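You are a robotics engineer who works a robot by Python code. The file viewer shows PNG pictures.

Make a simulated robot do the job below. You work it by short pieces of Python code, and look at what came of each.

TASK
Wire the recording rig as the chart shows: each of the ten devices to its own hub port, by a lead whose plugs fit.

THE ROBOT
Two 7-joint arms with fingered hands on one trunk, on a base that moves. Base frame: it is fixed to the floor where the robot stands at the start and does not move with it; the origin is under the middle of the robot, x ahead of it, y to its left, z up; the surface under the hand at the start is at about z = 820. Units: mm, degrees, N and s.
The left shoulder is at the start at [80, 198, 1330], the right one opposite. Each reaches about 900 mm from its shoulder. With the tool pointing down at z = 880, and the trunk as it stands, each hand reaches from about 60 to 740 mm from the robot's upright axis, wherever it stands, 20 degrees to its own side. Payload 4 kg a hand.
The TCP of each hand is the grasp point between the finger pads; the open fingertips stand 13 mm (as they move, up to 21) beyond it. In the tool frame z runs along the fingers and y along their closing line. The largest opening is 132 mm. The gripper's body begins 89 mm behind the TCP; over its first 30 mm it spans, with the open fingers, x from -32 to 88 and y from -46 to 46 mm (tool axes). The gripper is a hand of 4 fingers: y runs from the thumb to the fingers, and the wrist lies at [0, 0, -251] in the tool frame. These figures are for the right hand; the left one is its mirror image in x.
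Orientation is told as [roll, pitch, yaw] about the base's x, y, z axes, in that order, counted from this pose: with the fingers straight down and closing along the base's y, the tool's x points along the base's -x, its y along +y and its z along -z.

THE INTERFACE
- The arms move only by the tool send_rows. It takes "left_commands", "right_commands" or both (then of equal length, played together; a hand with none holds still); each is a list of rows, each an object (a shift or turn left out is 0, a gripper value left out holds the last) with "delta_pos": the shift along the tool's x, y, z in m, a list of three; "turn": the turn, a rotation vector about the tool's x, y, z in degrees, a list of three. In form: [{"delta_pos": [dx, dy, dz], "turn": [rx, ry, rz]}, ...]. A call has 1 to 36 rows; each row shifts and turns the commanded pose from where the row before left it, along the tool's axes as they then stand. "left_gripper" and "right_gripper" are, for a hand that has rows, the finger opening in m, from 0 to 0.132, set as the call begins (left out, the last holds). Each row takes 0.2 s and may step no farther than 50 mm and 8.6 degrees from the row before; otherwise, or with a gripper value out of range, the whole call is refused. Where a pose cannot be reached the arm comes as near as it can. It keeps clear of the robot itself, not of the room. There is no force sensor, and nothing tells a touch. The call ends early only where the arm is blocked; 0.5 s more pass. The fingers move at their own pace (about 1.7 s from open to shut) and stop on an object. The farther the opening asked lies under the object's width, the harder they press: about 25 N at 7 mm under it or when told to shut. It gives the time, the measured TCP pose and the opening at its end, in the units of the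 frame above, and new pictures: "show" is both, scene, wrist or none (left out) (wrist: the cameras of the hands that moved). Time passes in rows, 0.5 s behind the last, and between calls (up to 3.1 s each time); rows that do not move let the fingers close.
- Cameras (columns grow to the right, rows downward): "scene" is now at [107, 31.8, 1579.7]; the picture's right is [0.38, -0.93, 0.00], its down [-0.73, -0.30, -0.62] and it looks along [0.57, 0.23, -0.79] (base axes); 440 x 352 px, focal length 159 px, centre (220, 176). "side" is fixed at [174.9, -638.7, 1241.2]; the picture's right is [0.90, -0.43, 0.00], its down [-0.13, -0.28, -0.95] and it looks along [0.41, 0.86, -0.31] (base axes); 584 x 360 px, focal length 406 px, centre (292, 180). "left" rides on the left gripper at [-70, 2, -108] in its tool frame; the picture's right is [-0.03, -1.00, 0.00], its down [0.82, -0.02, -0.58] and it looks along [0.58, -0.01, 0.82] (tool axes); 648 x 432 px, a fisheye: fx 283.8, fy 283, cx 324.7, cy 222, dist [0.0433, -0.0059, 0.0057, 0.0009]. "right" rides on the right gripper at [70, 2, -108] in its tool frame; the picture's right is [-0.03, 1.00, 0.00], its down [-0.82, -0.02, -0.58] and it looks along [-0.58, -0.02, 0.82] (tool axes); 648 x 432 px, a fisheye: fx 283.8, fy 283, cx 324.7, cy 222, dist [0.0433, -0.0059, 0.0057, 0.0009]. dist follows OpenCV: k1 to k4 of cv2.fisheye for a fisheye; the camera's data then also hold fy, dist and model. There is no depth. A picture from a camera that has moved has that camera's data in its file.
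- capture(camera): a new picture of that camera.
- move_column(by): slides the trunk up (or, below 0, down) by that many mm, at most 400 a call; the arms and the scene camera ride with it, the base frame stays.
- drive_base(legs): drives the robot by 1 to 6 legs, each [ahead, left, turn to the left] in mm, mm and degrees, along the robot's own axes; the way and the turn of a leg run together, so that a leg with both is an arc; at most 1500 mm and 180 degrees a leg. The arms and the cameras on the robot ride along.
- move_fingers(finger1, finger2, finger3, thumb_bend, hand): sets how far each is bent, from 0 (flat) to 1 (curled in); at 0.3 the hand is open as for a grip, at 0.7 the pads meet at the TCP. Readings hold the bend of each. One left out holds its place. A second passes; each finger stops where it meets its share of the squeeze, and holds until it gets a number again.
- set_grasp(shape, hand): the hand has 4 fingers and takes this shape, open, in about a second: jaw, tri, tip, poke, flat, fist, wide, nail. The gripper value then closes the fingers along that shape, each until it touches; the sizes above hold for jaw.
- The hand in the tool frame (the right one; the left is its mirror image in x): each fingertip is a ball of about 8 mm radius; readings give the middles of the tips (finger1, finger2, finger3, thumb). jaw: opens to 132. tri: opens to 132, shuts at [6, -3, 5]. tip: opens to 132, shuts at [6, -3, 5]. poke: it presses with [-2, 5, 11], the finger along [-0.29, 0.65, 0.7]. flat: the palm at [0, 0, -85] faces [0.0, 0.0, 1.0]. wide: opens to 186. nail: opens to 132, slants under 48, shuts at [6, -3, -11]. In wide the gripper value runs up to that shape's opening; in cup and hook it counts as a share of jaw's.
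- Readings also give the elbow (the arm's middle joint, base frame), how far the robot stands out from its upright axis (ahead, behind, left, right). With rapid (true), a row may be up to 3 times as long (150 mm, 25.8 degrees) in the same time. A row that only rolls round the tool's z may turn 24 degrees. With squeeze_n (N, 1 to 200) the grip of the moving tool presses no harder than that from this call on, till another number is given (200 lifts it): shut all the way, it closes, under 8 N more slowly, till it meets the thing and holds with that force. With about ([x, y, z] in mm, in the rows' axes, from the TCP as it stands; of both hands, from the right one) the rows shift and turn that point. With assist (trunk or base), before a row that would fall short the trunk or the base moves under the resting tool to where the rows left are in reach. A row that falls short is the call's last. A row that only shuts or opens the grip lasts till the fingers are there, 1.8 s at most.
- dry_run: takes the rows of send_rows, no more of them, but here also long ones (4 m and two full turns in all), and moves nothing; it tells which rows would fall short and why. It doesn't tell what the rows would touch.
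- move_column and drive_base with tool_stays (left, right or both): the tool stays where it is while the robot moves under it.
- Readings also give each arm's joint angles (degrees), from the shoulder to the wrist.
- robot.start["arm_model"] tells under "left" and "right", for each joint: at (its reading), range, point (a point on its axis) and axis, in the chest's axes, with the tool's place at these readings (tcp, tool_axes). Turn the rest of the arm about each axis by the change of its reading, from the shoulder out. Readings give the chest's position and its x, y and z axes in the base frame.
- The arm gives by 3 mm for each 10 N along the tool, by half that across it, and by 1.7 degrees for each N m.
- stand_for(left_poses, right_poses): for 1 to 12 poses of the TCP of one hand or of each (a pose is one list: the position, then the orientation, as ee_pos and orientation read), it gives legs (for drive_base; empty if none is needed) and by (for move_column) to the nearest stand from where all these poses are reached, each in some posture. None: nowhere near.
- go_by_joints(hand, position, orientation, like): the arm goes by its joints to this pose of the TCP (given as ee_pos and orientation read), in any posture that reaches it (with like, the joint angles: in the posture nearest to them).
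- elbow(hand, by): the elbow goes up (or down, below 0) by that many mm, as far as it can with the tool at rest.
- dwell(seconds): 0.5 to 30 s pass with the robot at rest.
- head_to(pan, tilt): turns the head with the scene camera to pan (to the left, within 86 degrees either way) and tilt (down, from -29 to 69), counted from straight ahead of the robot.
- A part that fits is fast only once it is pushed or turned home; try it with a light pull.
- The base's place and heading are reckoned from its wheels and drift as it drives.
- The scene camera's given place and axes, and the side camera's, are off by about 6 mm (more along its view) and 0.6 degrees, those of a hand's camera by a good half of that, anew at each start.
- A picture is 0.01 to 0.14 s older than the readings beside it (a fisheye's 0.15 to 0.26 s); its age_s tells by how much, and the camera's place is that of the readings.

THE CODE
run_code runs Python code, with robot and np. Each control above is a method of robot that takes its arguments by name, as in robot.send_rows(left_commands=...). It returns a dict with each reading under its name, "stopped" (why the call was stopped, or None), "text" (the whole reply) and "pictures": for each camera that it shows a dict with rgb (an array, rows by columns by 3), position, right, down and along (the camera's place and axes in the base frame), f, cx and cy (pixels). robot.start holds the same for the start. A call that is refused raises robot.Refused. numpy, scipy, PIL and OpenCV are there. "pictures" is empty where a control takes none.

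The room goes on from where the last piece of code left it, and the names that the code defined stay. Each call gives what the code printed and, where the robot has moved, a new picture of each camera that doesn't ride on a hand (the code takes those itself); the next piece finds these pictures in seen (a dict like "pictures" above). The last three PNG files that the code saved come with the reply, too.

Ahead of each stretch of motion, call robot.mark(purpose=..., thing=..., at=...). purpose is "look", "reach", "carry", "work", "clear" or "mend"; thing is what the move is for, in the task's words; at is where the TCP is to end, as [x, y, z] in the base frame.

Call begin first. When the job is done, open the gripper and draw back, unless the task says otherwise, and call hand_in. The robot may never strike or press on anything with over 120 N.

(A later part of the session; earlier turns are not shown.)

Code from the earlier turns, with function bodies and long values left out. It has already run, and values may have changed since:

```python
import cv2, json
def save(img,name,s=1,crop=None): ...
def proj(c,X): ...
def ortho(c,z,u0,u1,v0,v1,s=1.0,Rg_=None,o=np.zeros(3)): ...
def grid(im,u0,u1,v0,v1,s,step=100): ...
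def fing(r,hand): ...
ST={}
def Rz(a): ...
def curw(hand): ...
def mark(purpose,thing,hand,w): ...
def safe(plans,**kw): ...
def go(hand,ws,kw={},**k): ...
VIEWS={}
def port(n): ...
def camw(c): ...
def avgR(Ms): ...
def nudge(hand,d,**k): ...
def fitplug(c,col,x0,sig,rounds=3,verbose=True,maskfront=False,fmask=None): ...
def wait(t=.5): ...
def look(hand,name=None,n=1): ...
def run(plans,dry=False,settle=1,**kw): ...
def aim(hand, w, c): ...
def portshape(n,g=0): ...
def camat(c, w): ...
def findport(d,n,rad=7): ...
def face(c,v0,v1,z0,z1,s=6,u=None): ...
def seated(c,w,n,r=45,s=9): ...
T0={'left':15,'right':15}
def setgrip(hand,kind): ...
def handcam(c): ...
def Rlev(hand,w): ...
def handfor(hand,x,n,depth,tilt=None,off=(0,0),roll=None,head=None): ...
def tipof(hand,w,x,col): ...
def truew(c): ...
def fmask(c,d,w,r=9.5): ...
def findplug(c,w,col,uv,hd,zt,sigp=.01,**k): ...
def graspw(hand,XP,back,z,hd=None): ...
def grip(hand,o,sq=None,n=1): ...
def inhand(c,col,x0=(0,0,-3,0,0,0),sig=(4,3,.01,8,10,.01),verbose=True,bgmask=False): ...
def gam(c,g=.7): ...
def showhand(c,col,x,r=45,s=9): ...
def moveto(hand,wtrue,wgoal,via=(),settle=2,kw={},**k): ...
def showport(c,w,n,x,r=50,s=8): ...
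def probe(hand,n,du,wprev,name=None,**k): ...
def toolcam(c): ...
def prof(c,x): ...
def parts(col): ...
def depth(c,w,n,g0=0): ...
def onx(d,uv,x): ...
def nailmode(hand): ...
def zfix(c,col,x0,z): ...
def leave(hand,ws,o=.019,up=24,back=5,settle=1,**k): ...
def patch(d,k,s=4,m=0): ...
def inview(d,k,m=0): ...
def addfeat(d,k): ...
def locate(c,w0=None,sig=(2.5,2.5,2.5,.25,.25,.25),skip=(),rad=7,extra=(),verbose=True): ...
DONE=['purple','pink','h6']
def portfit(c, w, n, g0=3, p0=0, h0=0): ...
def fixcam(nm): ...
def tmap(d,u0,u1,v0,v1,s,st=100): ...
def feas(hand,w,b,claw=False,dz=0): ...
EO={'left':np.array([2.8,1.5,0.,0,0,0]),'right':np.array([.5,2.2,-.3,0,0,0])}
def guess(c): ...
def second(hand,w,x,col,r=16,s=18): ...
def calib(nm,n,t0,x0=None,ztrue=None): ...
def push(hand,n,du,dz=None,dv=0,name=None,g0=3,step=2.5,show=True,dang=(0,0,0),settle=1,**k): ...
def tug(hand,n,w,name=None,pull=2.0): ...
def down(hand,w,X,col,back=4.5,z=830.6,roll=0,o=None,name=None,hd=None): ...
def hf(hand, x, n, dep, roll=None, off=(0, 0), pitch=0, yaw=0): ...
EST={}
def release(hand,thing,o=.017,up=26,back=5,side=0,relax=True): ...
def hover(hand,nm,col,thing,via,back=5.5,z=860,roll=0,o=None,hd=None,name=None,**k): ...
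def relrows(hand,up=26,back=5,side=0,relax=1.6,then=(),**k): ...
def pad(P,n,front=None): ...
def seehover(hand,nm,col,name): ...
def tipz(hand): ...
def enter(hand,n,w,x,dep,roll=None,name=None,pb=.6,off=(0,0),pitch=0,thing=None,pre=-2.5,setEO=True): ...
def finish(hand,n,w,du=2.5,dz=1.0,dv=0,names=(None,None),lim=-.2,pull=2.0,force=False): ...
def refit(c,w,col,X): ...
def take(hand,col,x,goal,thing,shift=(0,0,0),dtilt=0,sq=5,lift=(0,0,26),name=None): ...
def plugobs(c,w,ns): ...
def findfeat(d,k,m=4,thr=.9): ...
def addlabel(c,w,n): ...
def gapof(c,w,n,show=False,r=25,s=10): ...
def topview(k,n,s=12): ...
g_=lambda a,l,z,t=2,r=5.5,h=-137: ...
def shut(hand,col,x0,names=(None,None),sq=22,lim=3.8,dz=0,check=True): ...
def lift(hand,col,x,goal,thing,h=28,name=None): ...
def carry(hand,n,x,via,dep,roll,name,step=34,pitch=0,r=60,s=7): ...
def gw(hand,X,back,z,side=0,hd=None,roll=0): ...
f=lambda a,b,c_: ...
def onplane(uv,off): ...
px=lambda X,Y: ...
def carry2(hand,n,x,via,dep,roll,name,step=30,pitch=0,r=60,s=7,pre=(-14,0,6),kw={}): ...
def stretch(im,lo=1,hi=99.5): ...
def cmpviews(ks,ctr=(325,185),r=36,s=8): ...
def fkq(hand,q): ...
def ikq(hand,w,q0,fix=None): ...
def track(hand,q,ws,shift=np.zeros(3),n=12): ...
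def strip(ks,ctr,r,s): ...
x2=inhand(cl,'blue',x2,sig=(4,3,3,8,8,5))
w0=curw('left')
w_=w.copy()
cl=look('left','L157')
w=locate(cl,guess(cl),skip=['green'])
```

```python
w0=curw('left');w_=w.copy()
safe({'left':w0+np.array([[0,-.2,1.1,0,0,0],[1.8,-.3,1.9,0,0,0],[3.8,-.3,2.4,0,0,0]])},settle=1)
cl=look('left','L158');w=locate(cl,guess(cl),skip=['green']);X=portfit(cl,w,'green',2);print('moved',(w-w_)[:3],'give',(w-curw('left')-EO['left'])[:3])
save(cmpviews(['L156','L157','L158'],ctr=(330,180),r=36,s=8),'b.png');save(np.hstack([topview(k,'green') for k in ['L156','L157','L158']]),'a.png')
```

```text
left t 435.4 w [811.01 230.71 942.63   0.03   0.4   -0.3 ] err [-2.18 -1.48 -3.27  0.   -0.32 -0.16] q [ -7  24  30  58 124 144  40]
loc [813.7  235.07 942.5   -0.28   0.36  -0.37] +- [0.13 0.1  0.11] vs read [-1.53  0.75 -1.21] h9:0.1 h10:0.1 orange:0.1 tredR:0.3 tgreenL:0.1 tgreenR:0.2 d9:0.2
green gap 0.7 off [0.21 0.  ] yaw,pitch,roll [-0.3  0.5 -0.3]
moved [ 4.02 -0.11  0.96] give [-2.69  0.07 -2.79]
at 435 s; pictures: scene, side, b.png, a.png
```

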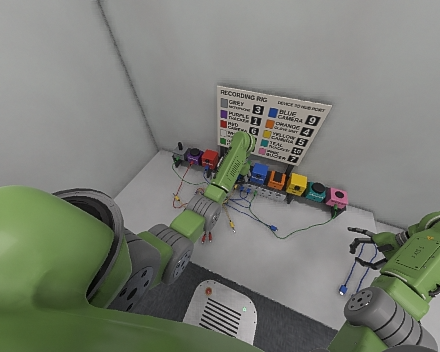

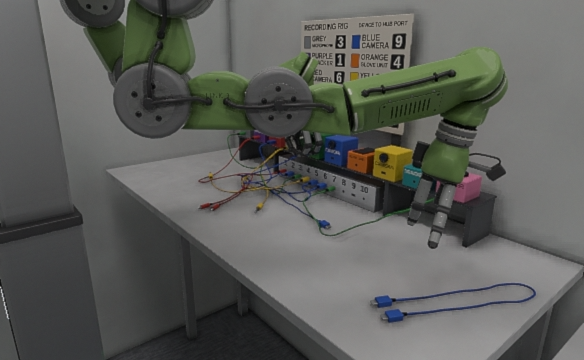

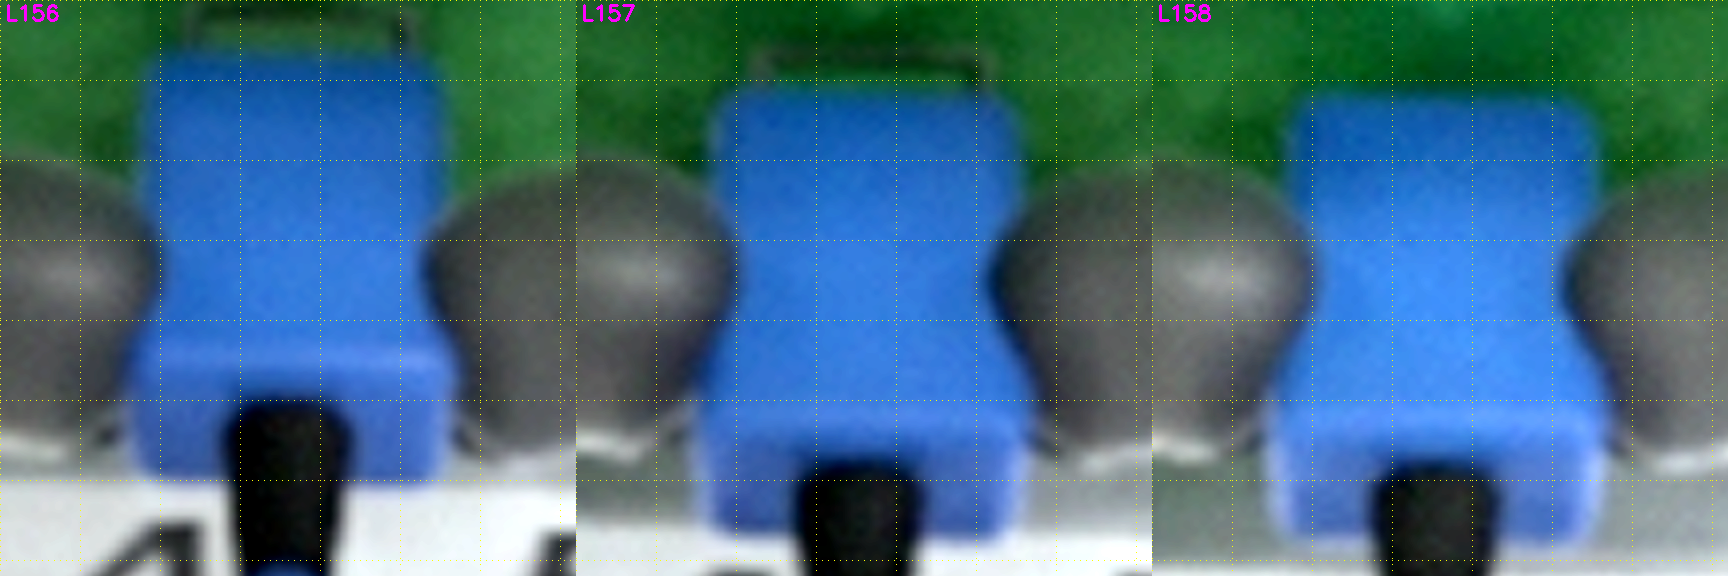

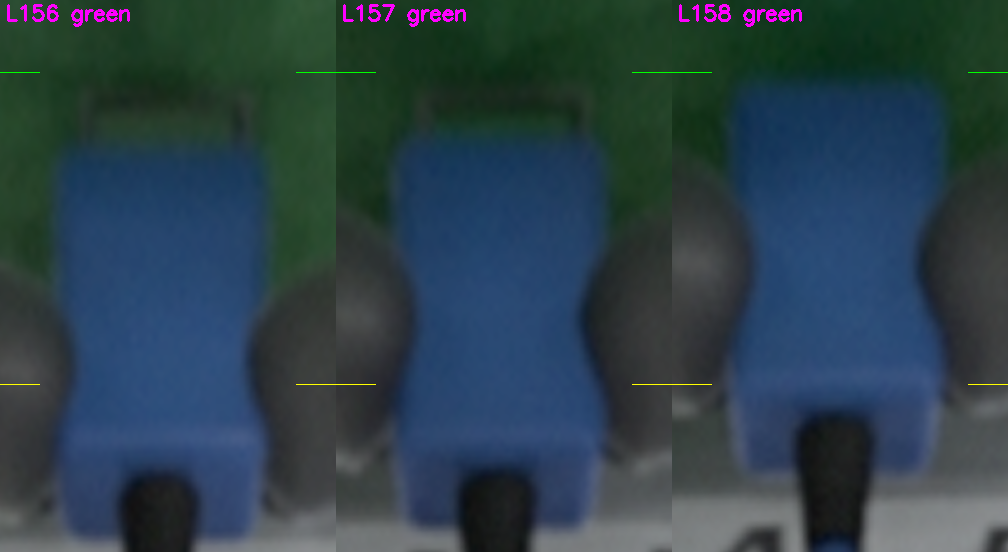

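```python
w_=w.copy()
cl,w,X=push('left','green',3.6,dz=.5,dv=0,name='L159',g0=0,step=1.8,show=False);print('moved',(w-w_)[:3])
save(cmpviews(['L157','L158','L159'],ctr=(330,180),r=36,s=8),'b.png');save(np.hstack([topview(k,'green') for k in ['L157','L158','L159']]),'a.png')
```

```text
left t 436.5 w [811.55 231.43 943.03   0.14   0.1   -0.2 ] err [-5.25 -0.76 -3.36  0.1  -0.62 -0.06] q [ -7  25  29  57 124 143  41]
green gap -0.3 off [ 0.13 -0.01] yaw,pitch,roll [-0.3 -0.7 -1. ]
w [814.63 234.91 943.28  -0.18   0.13  -0.42] give [-5.4 -0.1 -2.5] ['h8', 'h9', 'h10', 'orange', 'tredR', 'tgreenL', 'tgreenR', 'd9'] [ 14.  -13.4]
moved [ 0.93 -0.15  0.78]
at 437 s; pictures: scene, side, b.png, a.png
```

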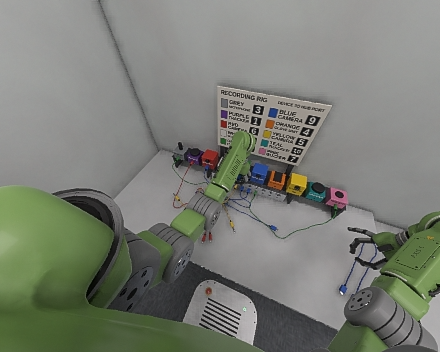

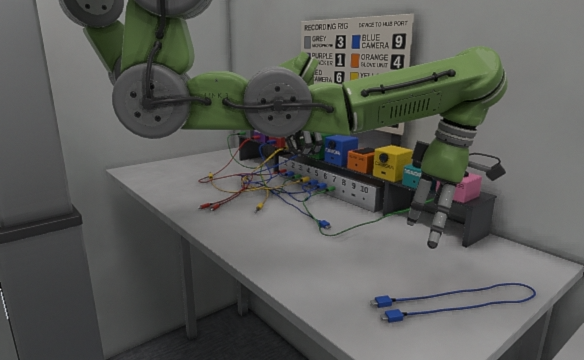

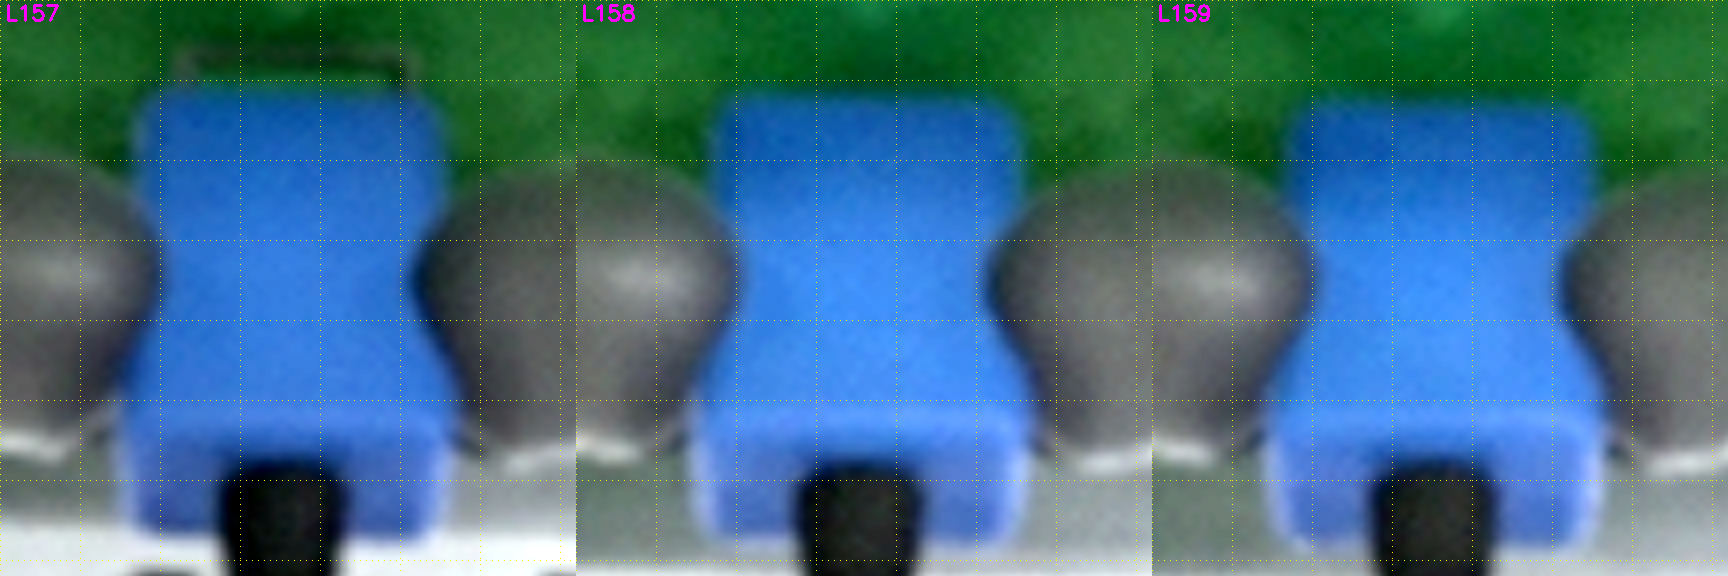

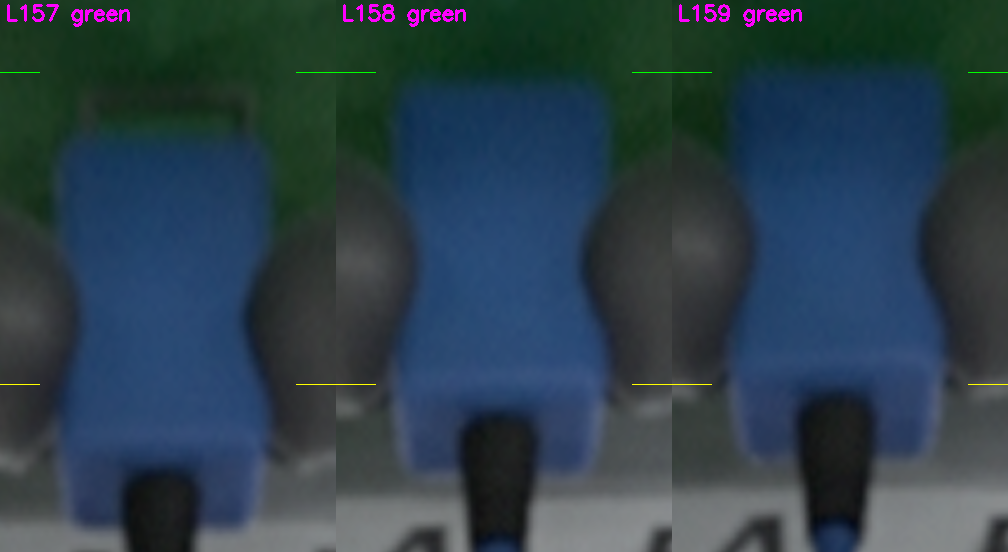

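```python
cl,w,X=finish('left','green',w,du=2.0,dz=.3,names=('L160','L161'),pull=2.6)
```

```text
left t 437.0 w [813.39 231.9  944.46   0.14   0.2   -0.2 ] err [-5.4  -0.29 -2.23  0.1  -0.52 -0.06] q [ -7  25  28  57 124 142  41]
green gap -0.3 off [ 0.21 -0.01] yaw,pitch,roll [-0.1 -0.6 -1. ]
w [814.82 234.85 943.15  -0.19   0.2   -0.42] give [-7.2 -0.1 -2.9] ['h8', 'h9', 'h10', 'orange', 'tredR', 'tgreenL', 'tgreenR', 'd9'] [ 14.  -13.4]
advanced [ 0.19 -0.07 -0.13]
left t 438.0 w [813.07 232.11 944.39  -0.07   0.6   -0.2 ] err [ 4.05 -0.09  1.67 -0.1  -0.12 -0.06] q [ -7  23  30  59 124 144  40]
green gap -0.3 off [ 0.08 -0.01] yaw,pitch,roll [-0.6 -0.6 -1.3]
tug: hand moved [0.37 0.12 0.09] give [ 3.  -0.   1.1]
at 439 s; pictures: scene, side, a.png
```

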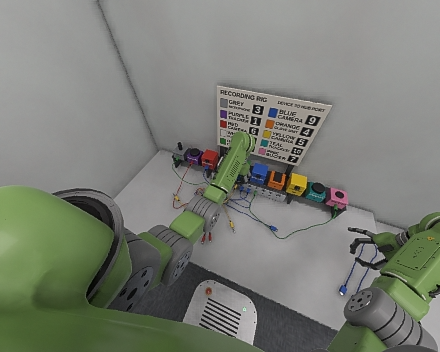

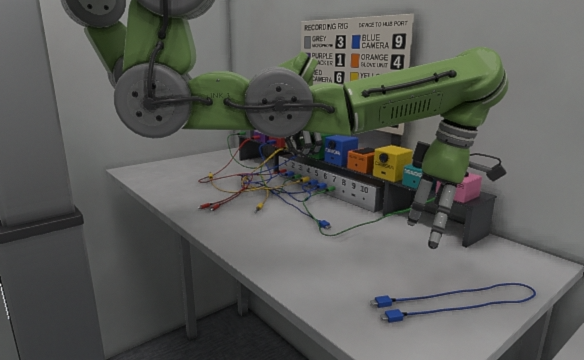

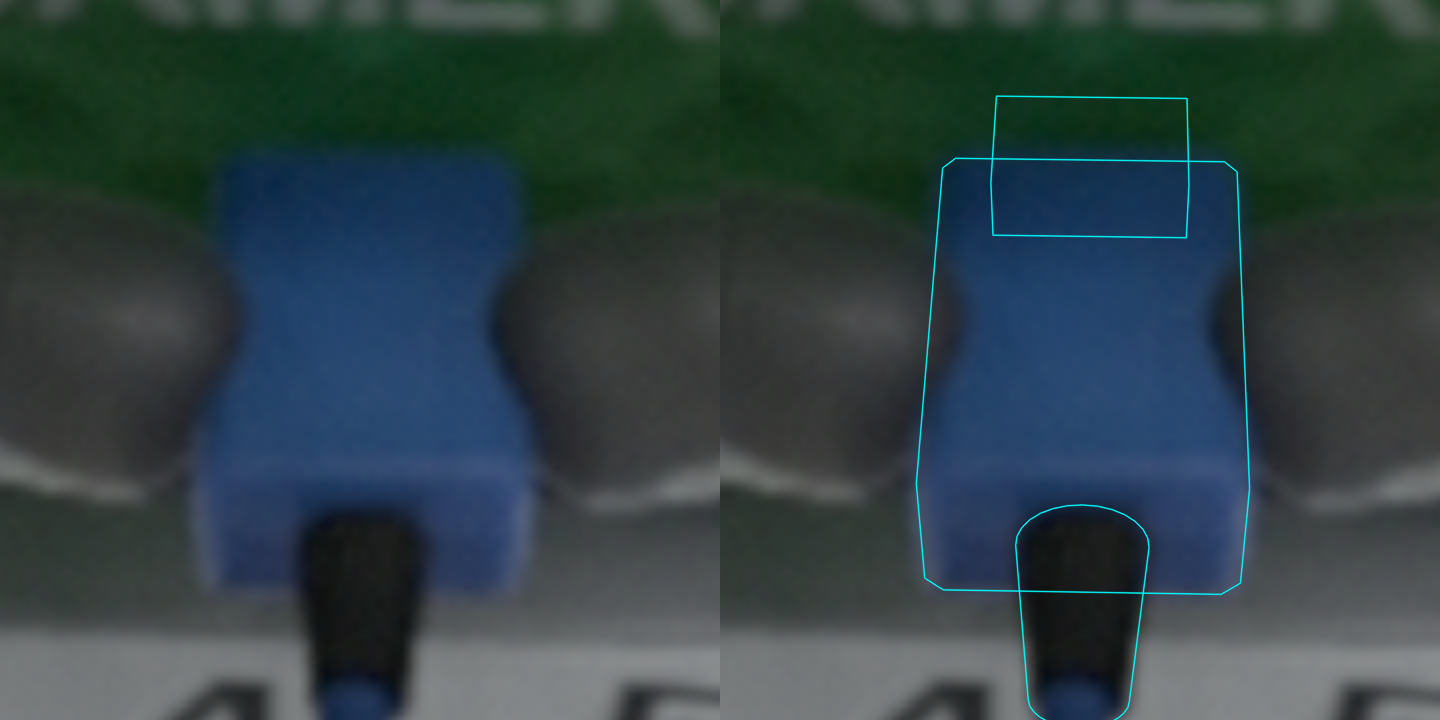

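```python
DONE.append('green')
EST['YB2']=np.array([632.4,519,829.8,61.6,0,0.]);T0['left']=3;EO['left'][:3]=[3.0,2.5,-1]
wg=graspw('left',EST['YB2'],6,866)-EO['left']
P1=relrows('left',up=16,back=22,relax=2.2,then=[[745,250,985,4,2,0]],step=25)
mark('clear','green camera plug','left',P1[-1])
safe({'left':P1},settle=0,left_gripper=.023)
cl=look('left','L162');w=locate(cl,guess(cl));save(gam(cl)['rgb'],'c.png',2)
mark('reach','yellow lead plug for hub port 8','left',graspw('left',EST['YB2'],6,831))
go('left',[[672,360,975,25,3,0],[632,490,910,55,3,0],wg+[0,0,12,0,0,0],wg],step=36,kw=dict(settle=2,left_gripper=.021))
cl,w,XY=seehover('left','YB2','yellow','L163')
```

```text
left t 441.2 w [746.05 250.2  984.09   4.03   1.9   -0.2 ] err [ 1.05  0.2  -0.91  0.03 -0.1  -0.2 ] q [ -6   1  56  63 107 163  27]
loc [750.29 252.01 985.65   3.3    2.12  -0.33] +- [0.24 0.15 0.28] vs read [ 1.67 -0.63  1.91] yellow:0.1 d6:0.1 twhiteR:0.1 tgreenL:0.1 tgreenR:0.1 d4:0.1 tgreyR:0.0
left t 444.4 w [626.43 511.38 865.51  61.72   2.6   -0.3 ] err [-0.11  0.16 -1.49  0.12 -0.4  -0.3 ] q [ 29  -2  24  90 124 141  67]
no landmarks
plug [635.63 516.85 829.8   63.95   0.    -0.  ] +- [0.04 0.05 0.01 0.13 0.01 0.01] rms 0.085
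YB2 [635.63 516.85 829.8   63.95   0.    -0.  ] moved [ 3.23 -2.15]
at 444 s; pictures: scene, side, c.png, a.png, b.png
```

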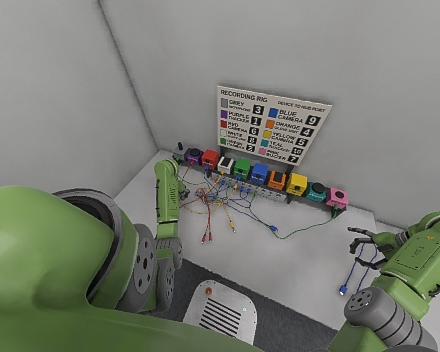

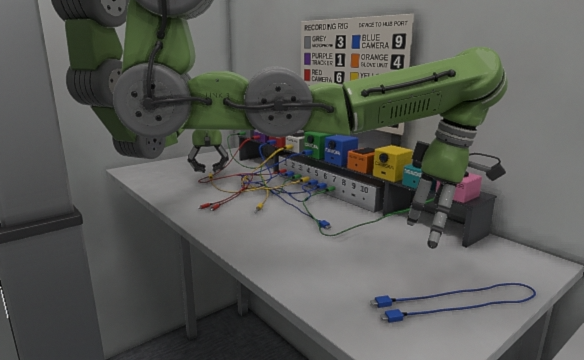

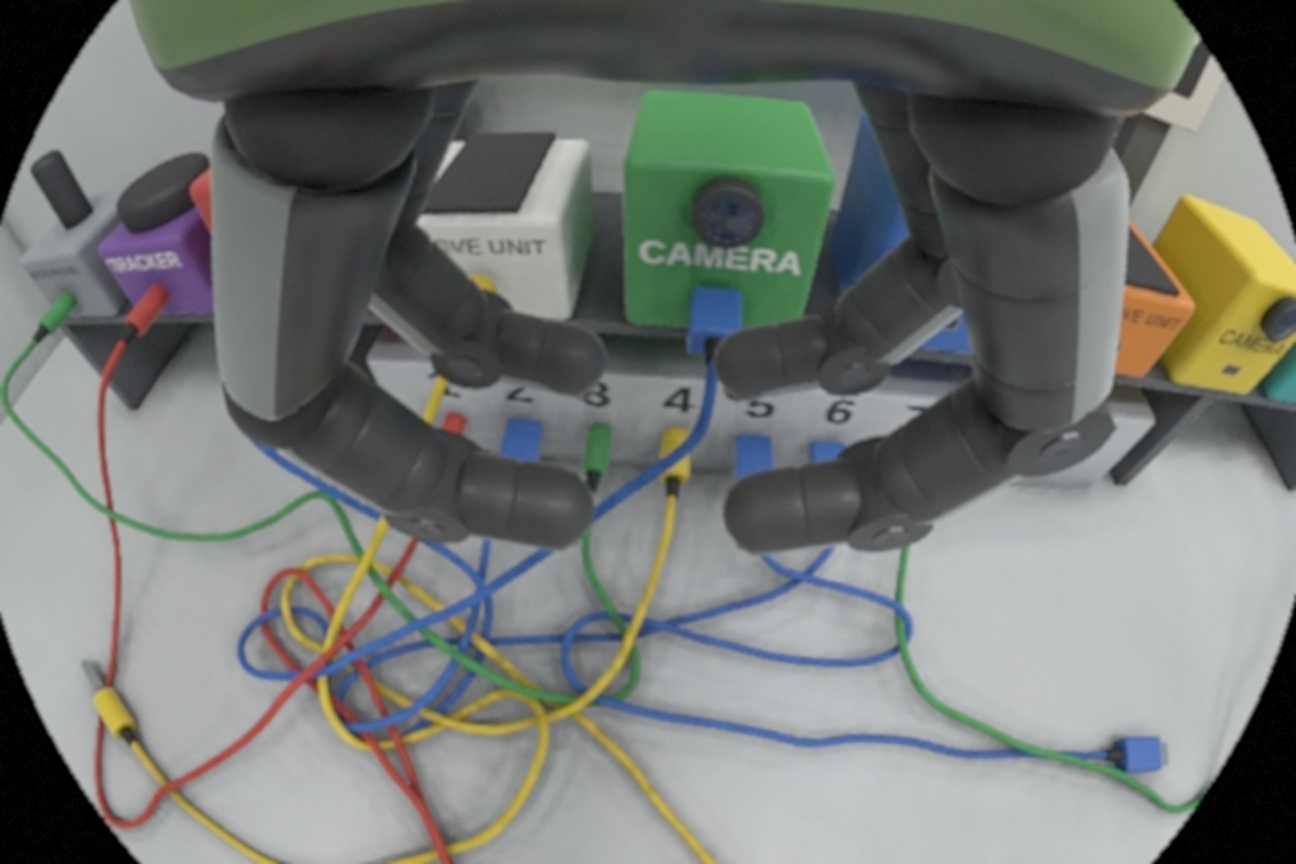

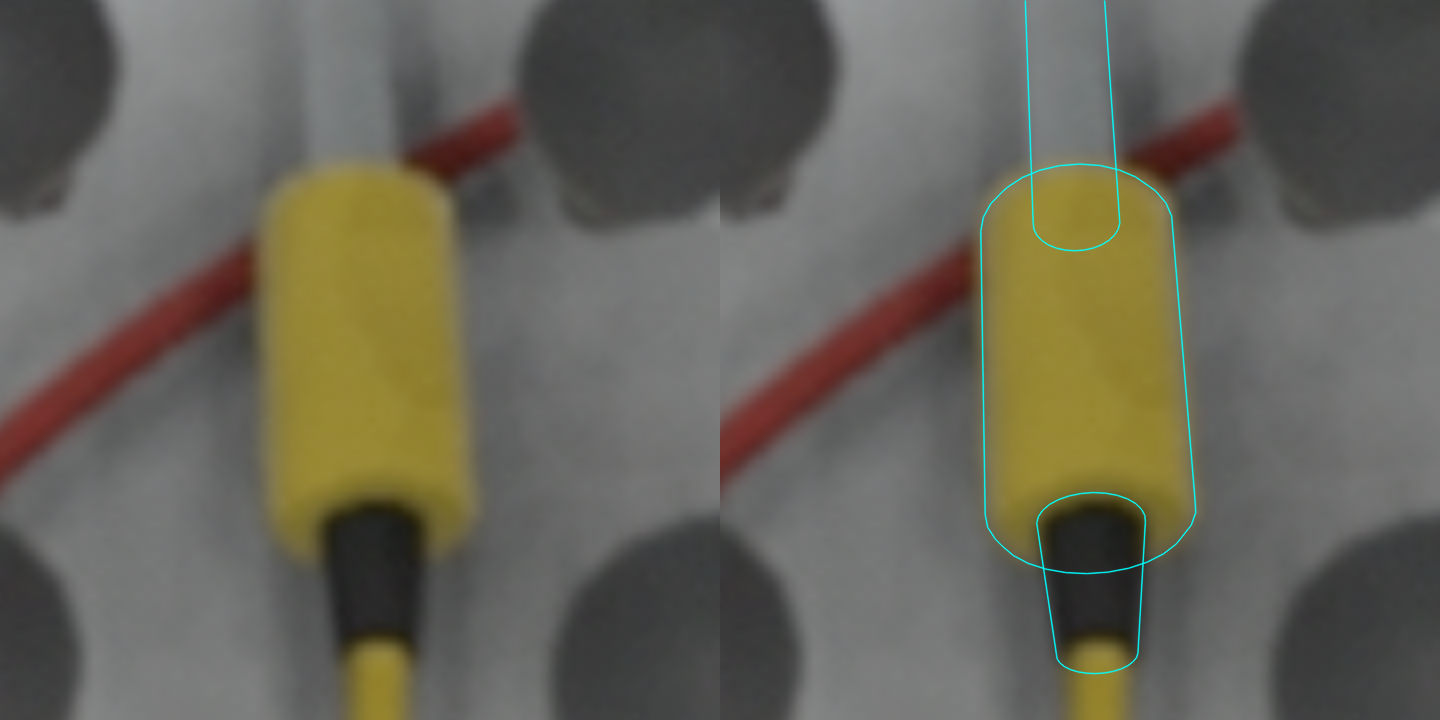

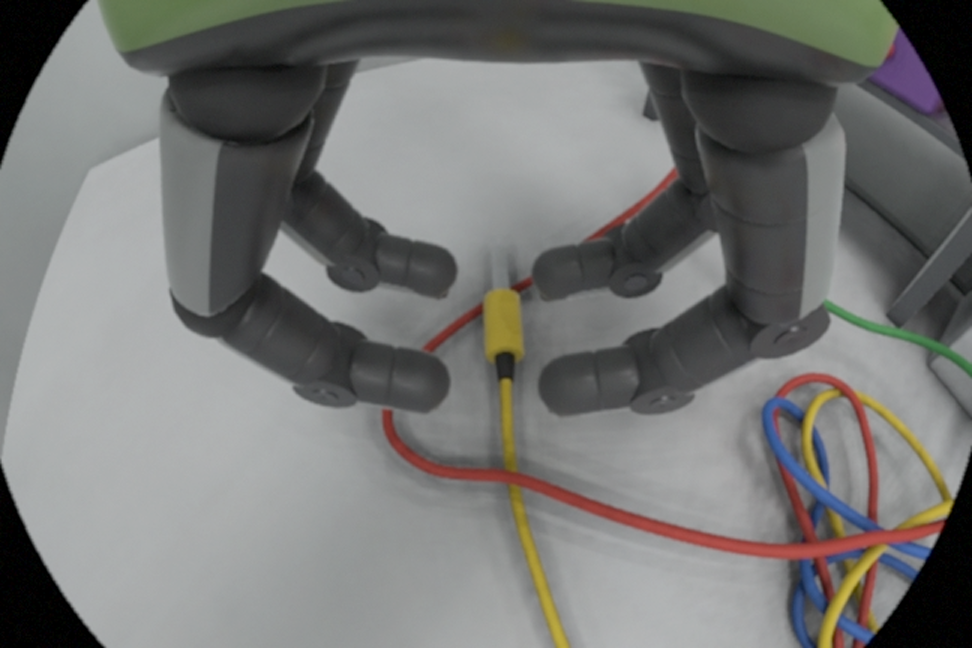

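```python
v=VIEWS['L162'];save(tmap(camat(v,v['w']),560,800,200,560,4.2,40),'a.png')
v=VIEWS['L147'];save(tmap(camat(v,v['w']),560,800,200,560,4.2,40),'b.png')
d=camat(cl,w);im=grid(ortho(gam(d),821,560,720,400,580,7,np.eye(3)),560,720,400,580,7,20)
XY=findplug(cl,w,'yellow',proj(d,XY[:3])[0],XY[3],818.8);print(XY,refit(cl,w,'yellow',XY))
for back in (6,42):
    c0=XY[:2]-back*Rz(XY[3])[:2,0];n_=Rz(XY[3])[:2,1]
    for s_ in (1,-1):
        a=c0+s_*18.5*n_;b=c0+s_*42*n_;P_=lambda p:(int((580-p[1])*7),int((720-p[0])*7))
        cv2.circle(im,P_(a),56,(0,255,0),1);cv2.circle(im,P_(b),56,(0,255,0),1);cv2.line(im,P_(a),P_(b),(0,255,0),1)
save(im,'c.png')
```

```text
plug [637.11 519.33 825.8   64.16   0.    -0.  ] +- [0.04 0.05 0.01 0.14 0.01 0.01] rms 0.081
plug [636.81 518.85 826.57  64.12   0.    -0.  ] +- [0.12 0.2  0.32 0.14 0.01 0.01] rms 0.079
[637.11 519.33 825.8   64.16   0.    -0.  ] [636.81 518.85 826.57  64.12   0.    -0.  ]
at 444 s; pictures: a.png, b.png, c.png
```

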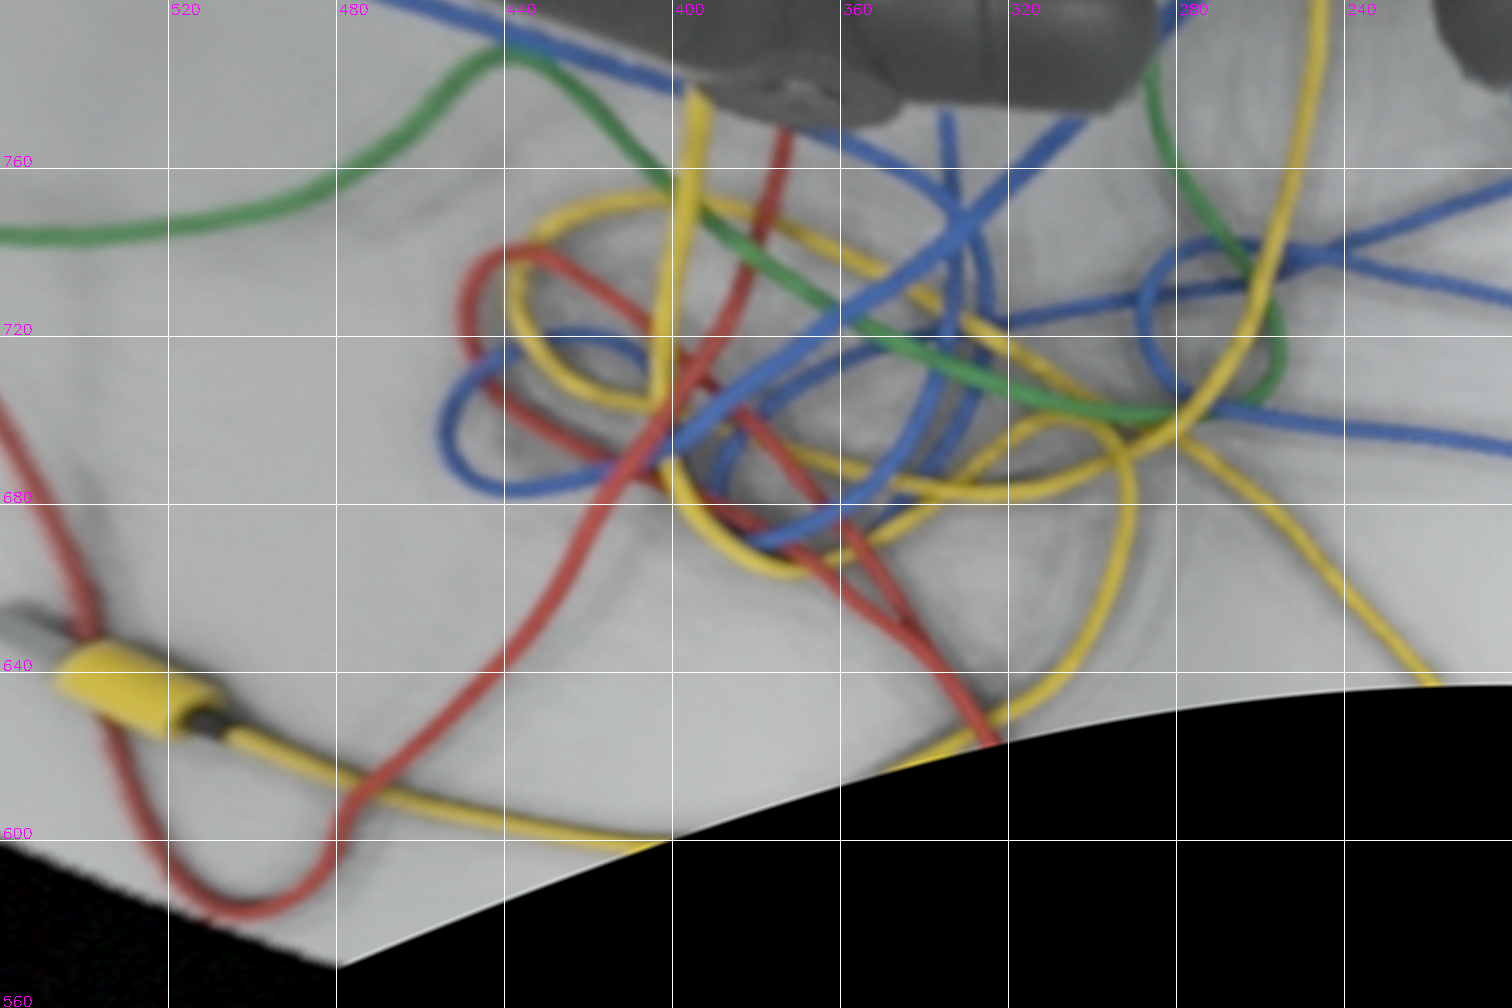

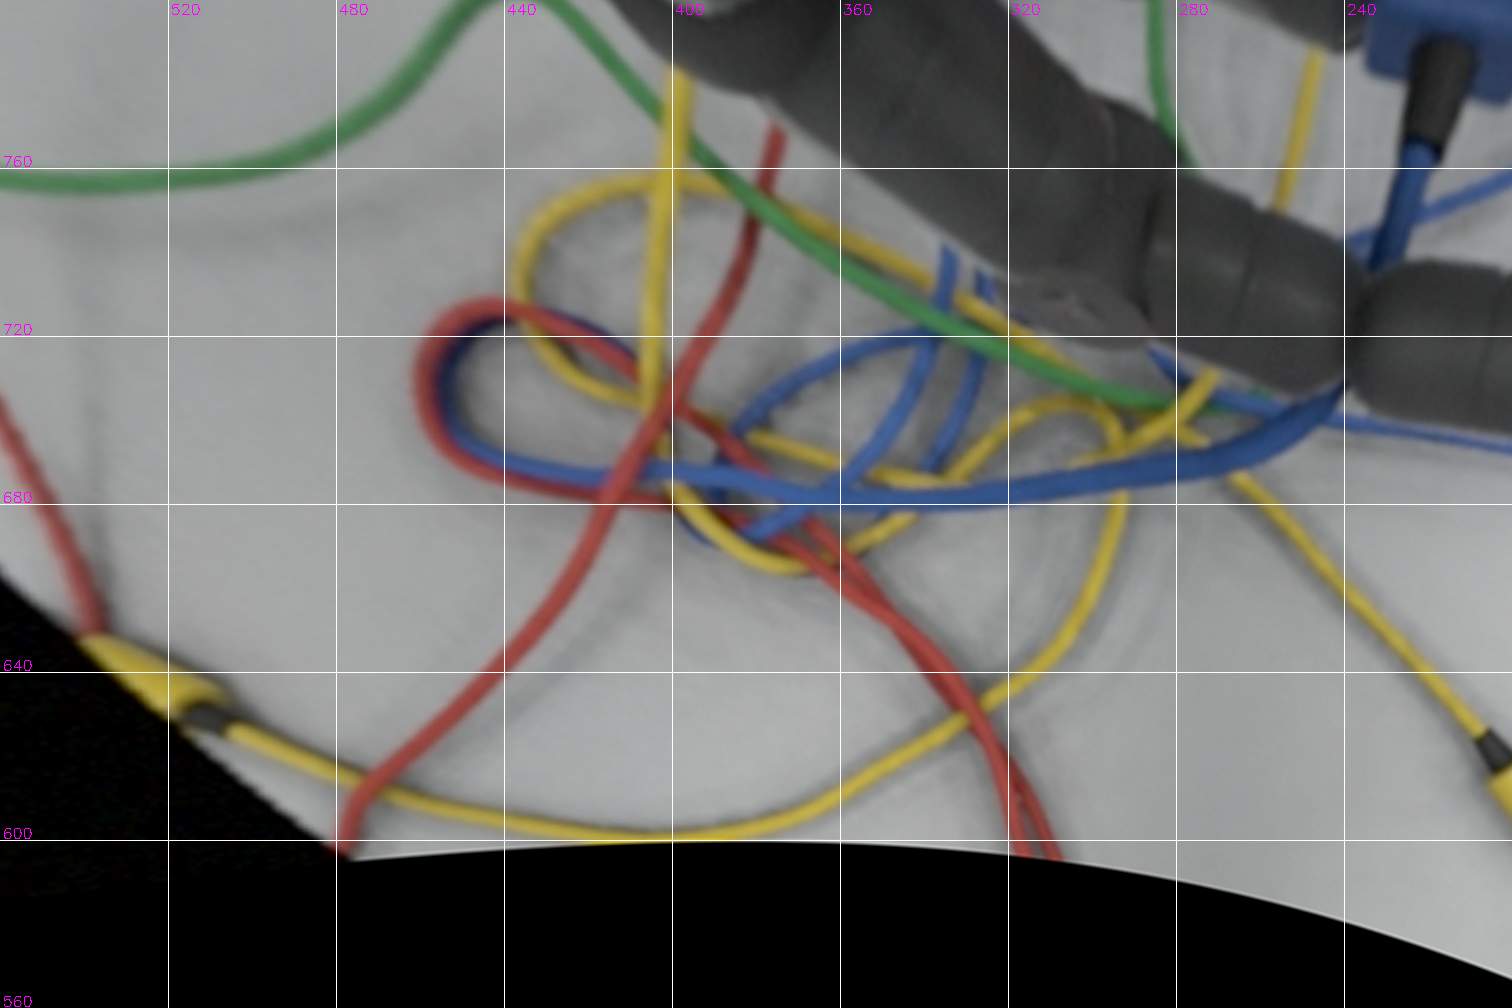

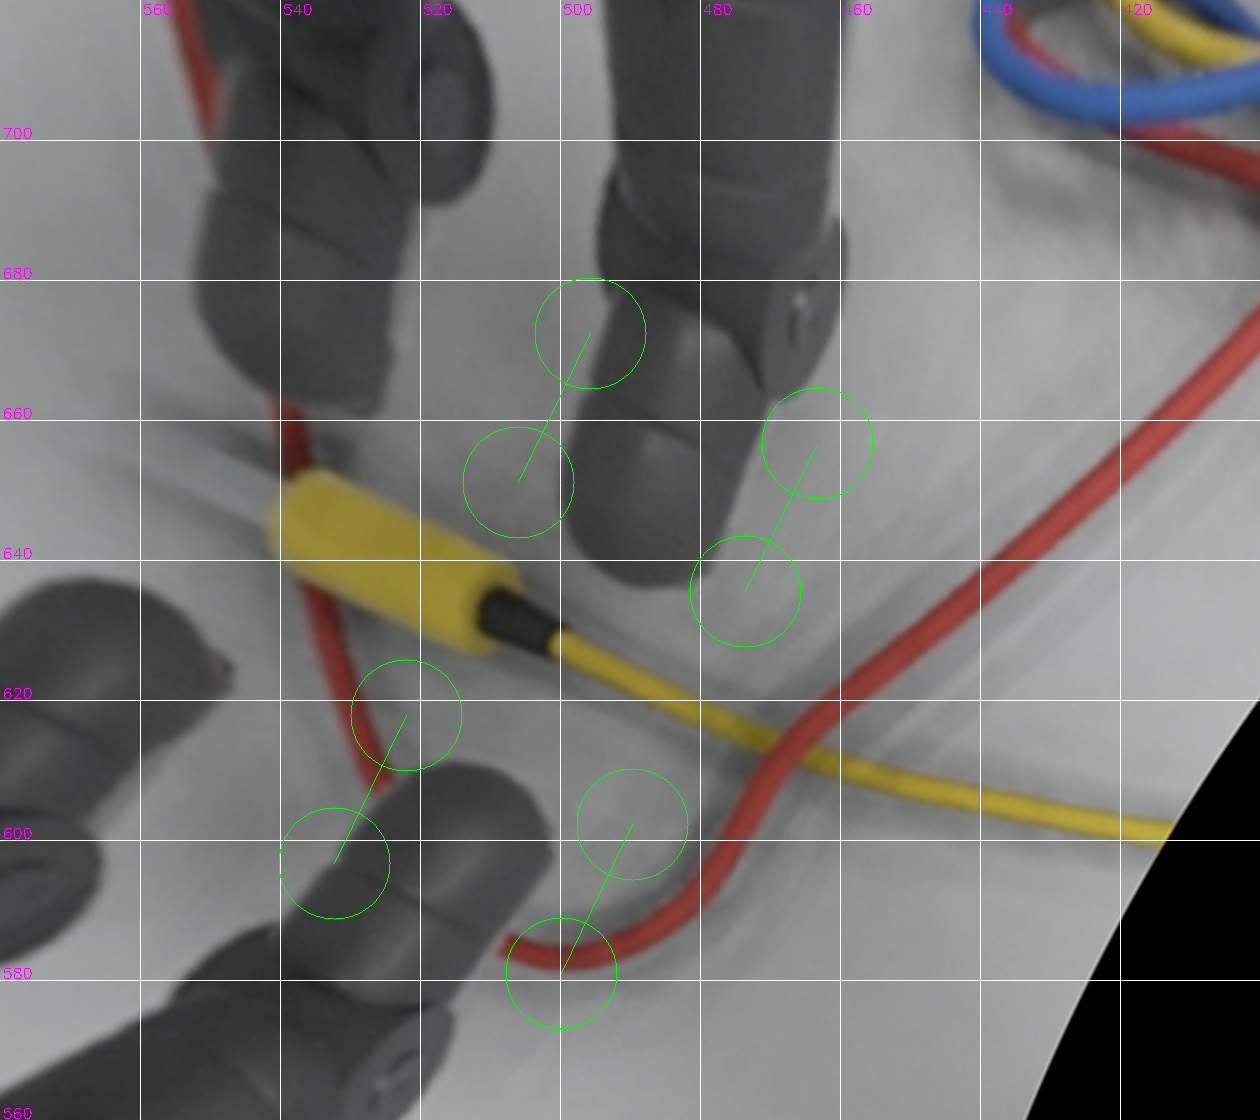

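```python
T0['left']=4;XY=refit(cl,w,'yellow',XY)
wg=graspw('left',XY,6.0,829.6);wg[5]=3
moveto('left',w,wg,via=[wg+[0,0,13,0,0,0]],step=12,settle=2)
cl=look('left','L164');x=inhand(cl,'yellow',[6,0,-3,0,0,0],sig=(4,3,3,8,.01,.01));tipz('left');print(x)
save(showhand(cl,'yellow',x,70,6),'a.png');save(gam(cl)['rgb'],'b.png',1.5)
```

```text
plug [636.81 518.85 826.57  64.12   0.    -0.  ] +- [0.12 0.2  0.32 0.14 0.01 0.01] rms 0.079
left t 445.9 w [631.5  508.73 832.11  64.05   4.01   3.09] err [ 0.46 -2.25  0.69  0.01 -0.19 -0.03] q [ 26   1  18  87 126 132  77]
inhand [ 8.14  2.08 -3.65  0.41  0.    0.  ] gap 21.9 tips y 182.1 ctr y 173.7 cord -1 rms 0.079
tip z [828.3, 829.9, 832.7, 829.8]
[ 8.14  2.08 -3.65  0.41  0.    0.  ]
at 446 s; pictures: scene, side, a.png, b.png
```

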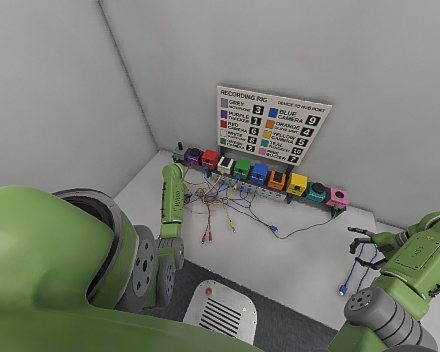

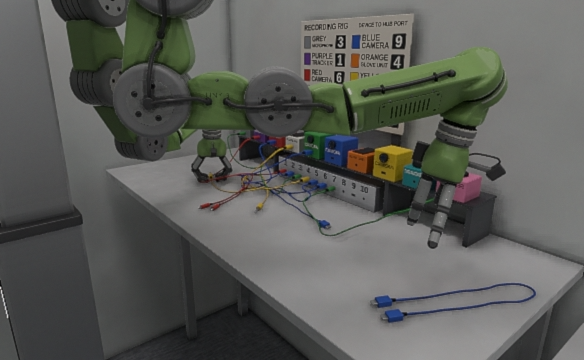

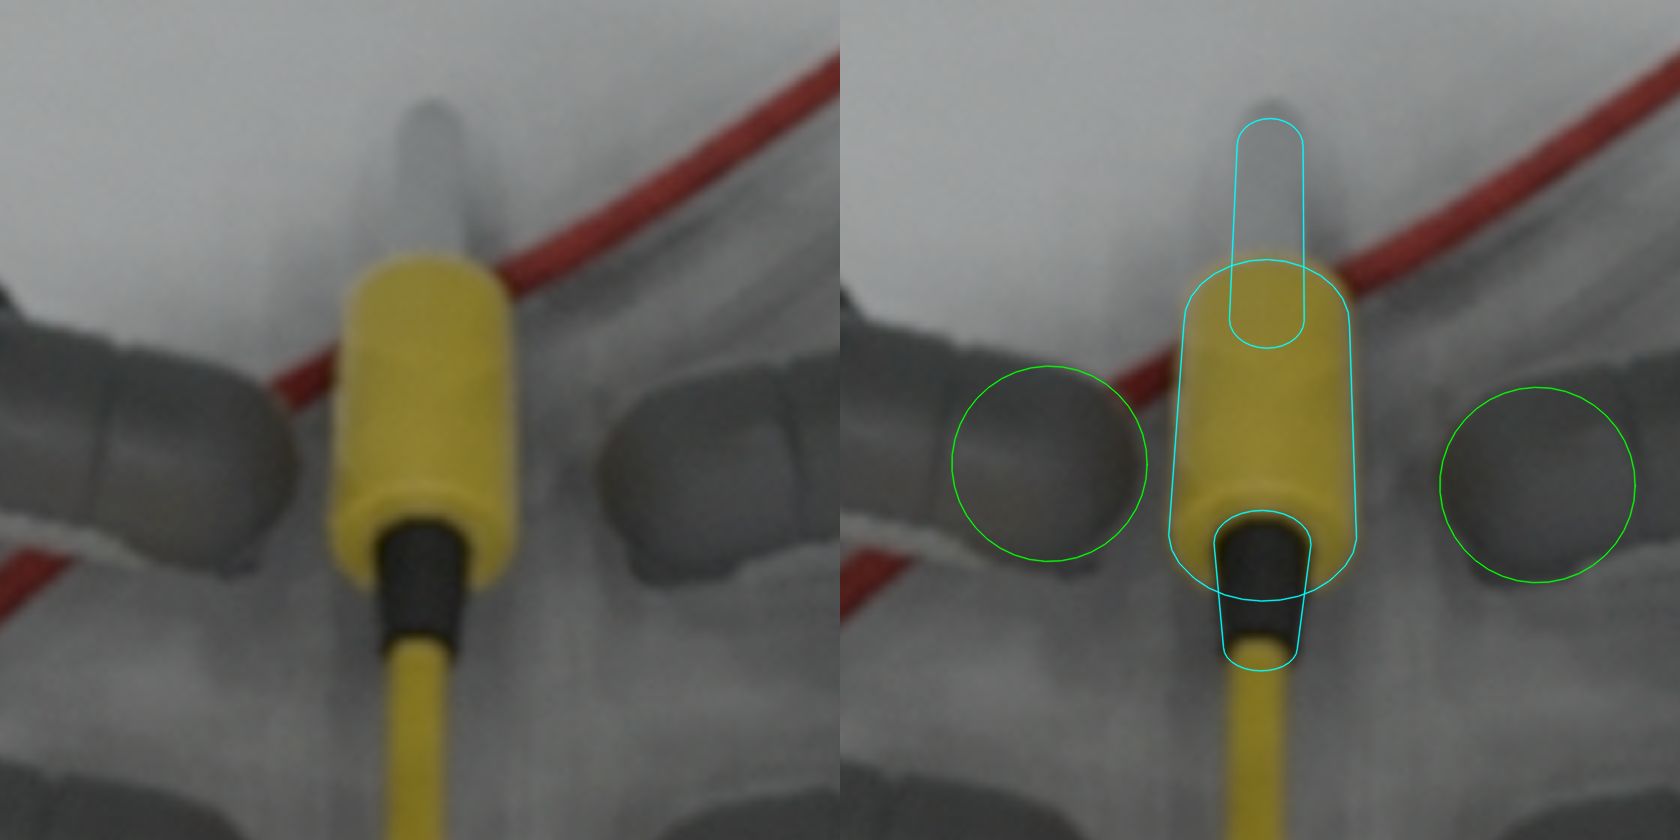

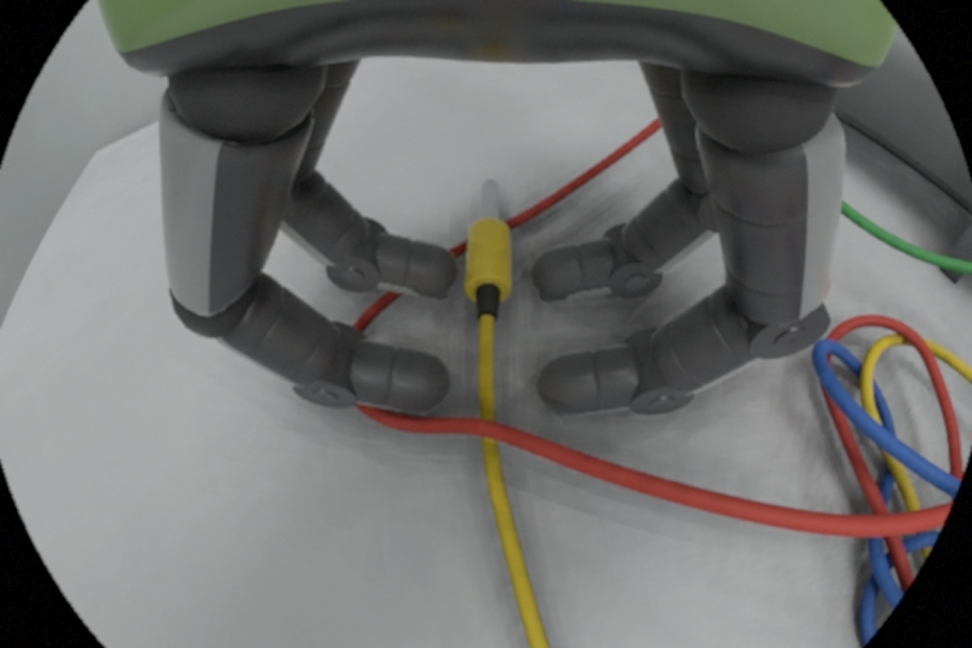

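```python
w0=curw('left');Rh=Rz(w0[3])
safe({'left':np.array([f(.7,1.9,-1.6)])},settle=0)
safe({'left':np.array([curw('left')])},settle=1,squeeze_n=22,left_gripper=0);fing(ST,'left');tipz('left')
cl=look('left','L165');x=inhand(cl,'yellow',[7.4,0,-2,0,1,0],sig=(4,3,3,8,1.5,.01));print(x)
save(showhand(cl,'yellow',x,70,6),'a.png');save(gam(cl)['rgb'],'b.png',1.5)
```

```text
left t 446.4 w [630.45 510.87 831.49  63.93   3.9    2.79] err [ 0.81 -1.58  1.67 -0.11 -0.29 -0.33] q [ 27   1  18  87 127 132  77]
left t 447.4 w [630.57 511.35 831.49  63.93   3.9    2.79] err [ 0.93 -1.09  1.67 -0.11 -0.29 -0.33] q [ 27   1  18  87 127 132  77]
left nail 6.6 [0.74, 0.72, 0.72, 0.6] [[-17.6, 10.1, -10.3], [18.1, 13.2, -10.4], [18.3, -14.2, -10.3], [-18.3, -10.3, -11.1]] None
tip z [827.9, 830.3, 831.5, 829.6]
inhand [ 8.86  0.5  -4.83  1.87  1.48  0.  ] gap 12.3 tips y 180.5 ctr y 174.6 cord -3 rms 0.064
[ 8.86  0.5  -4.83  1.87  1.48  0.  ]
at 448 s; pictures: scene, side, a.png, b.png
```

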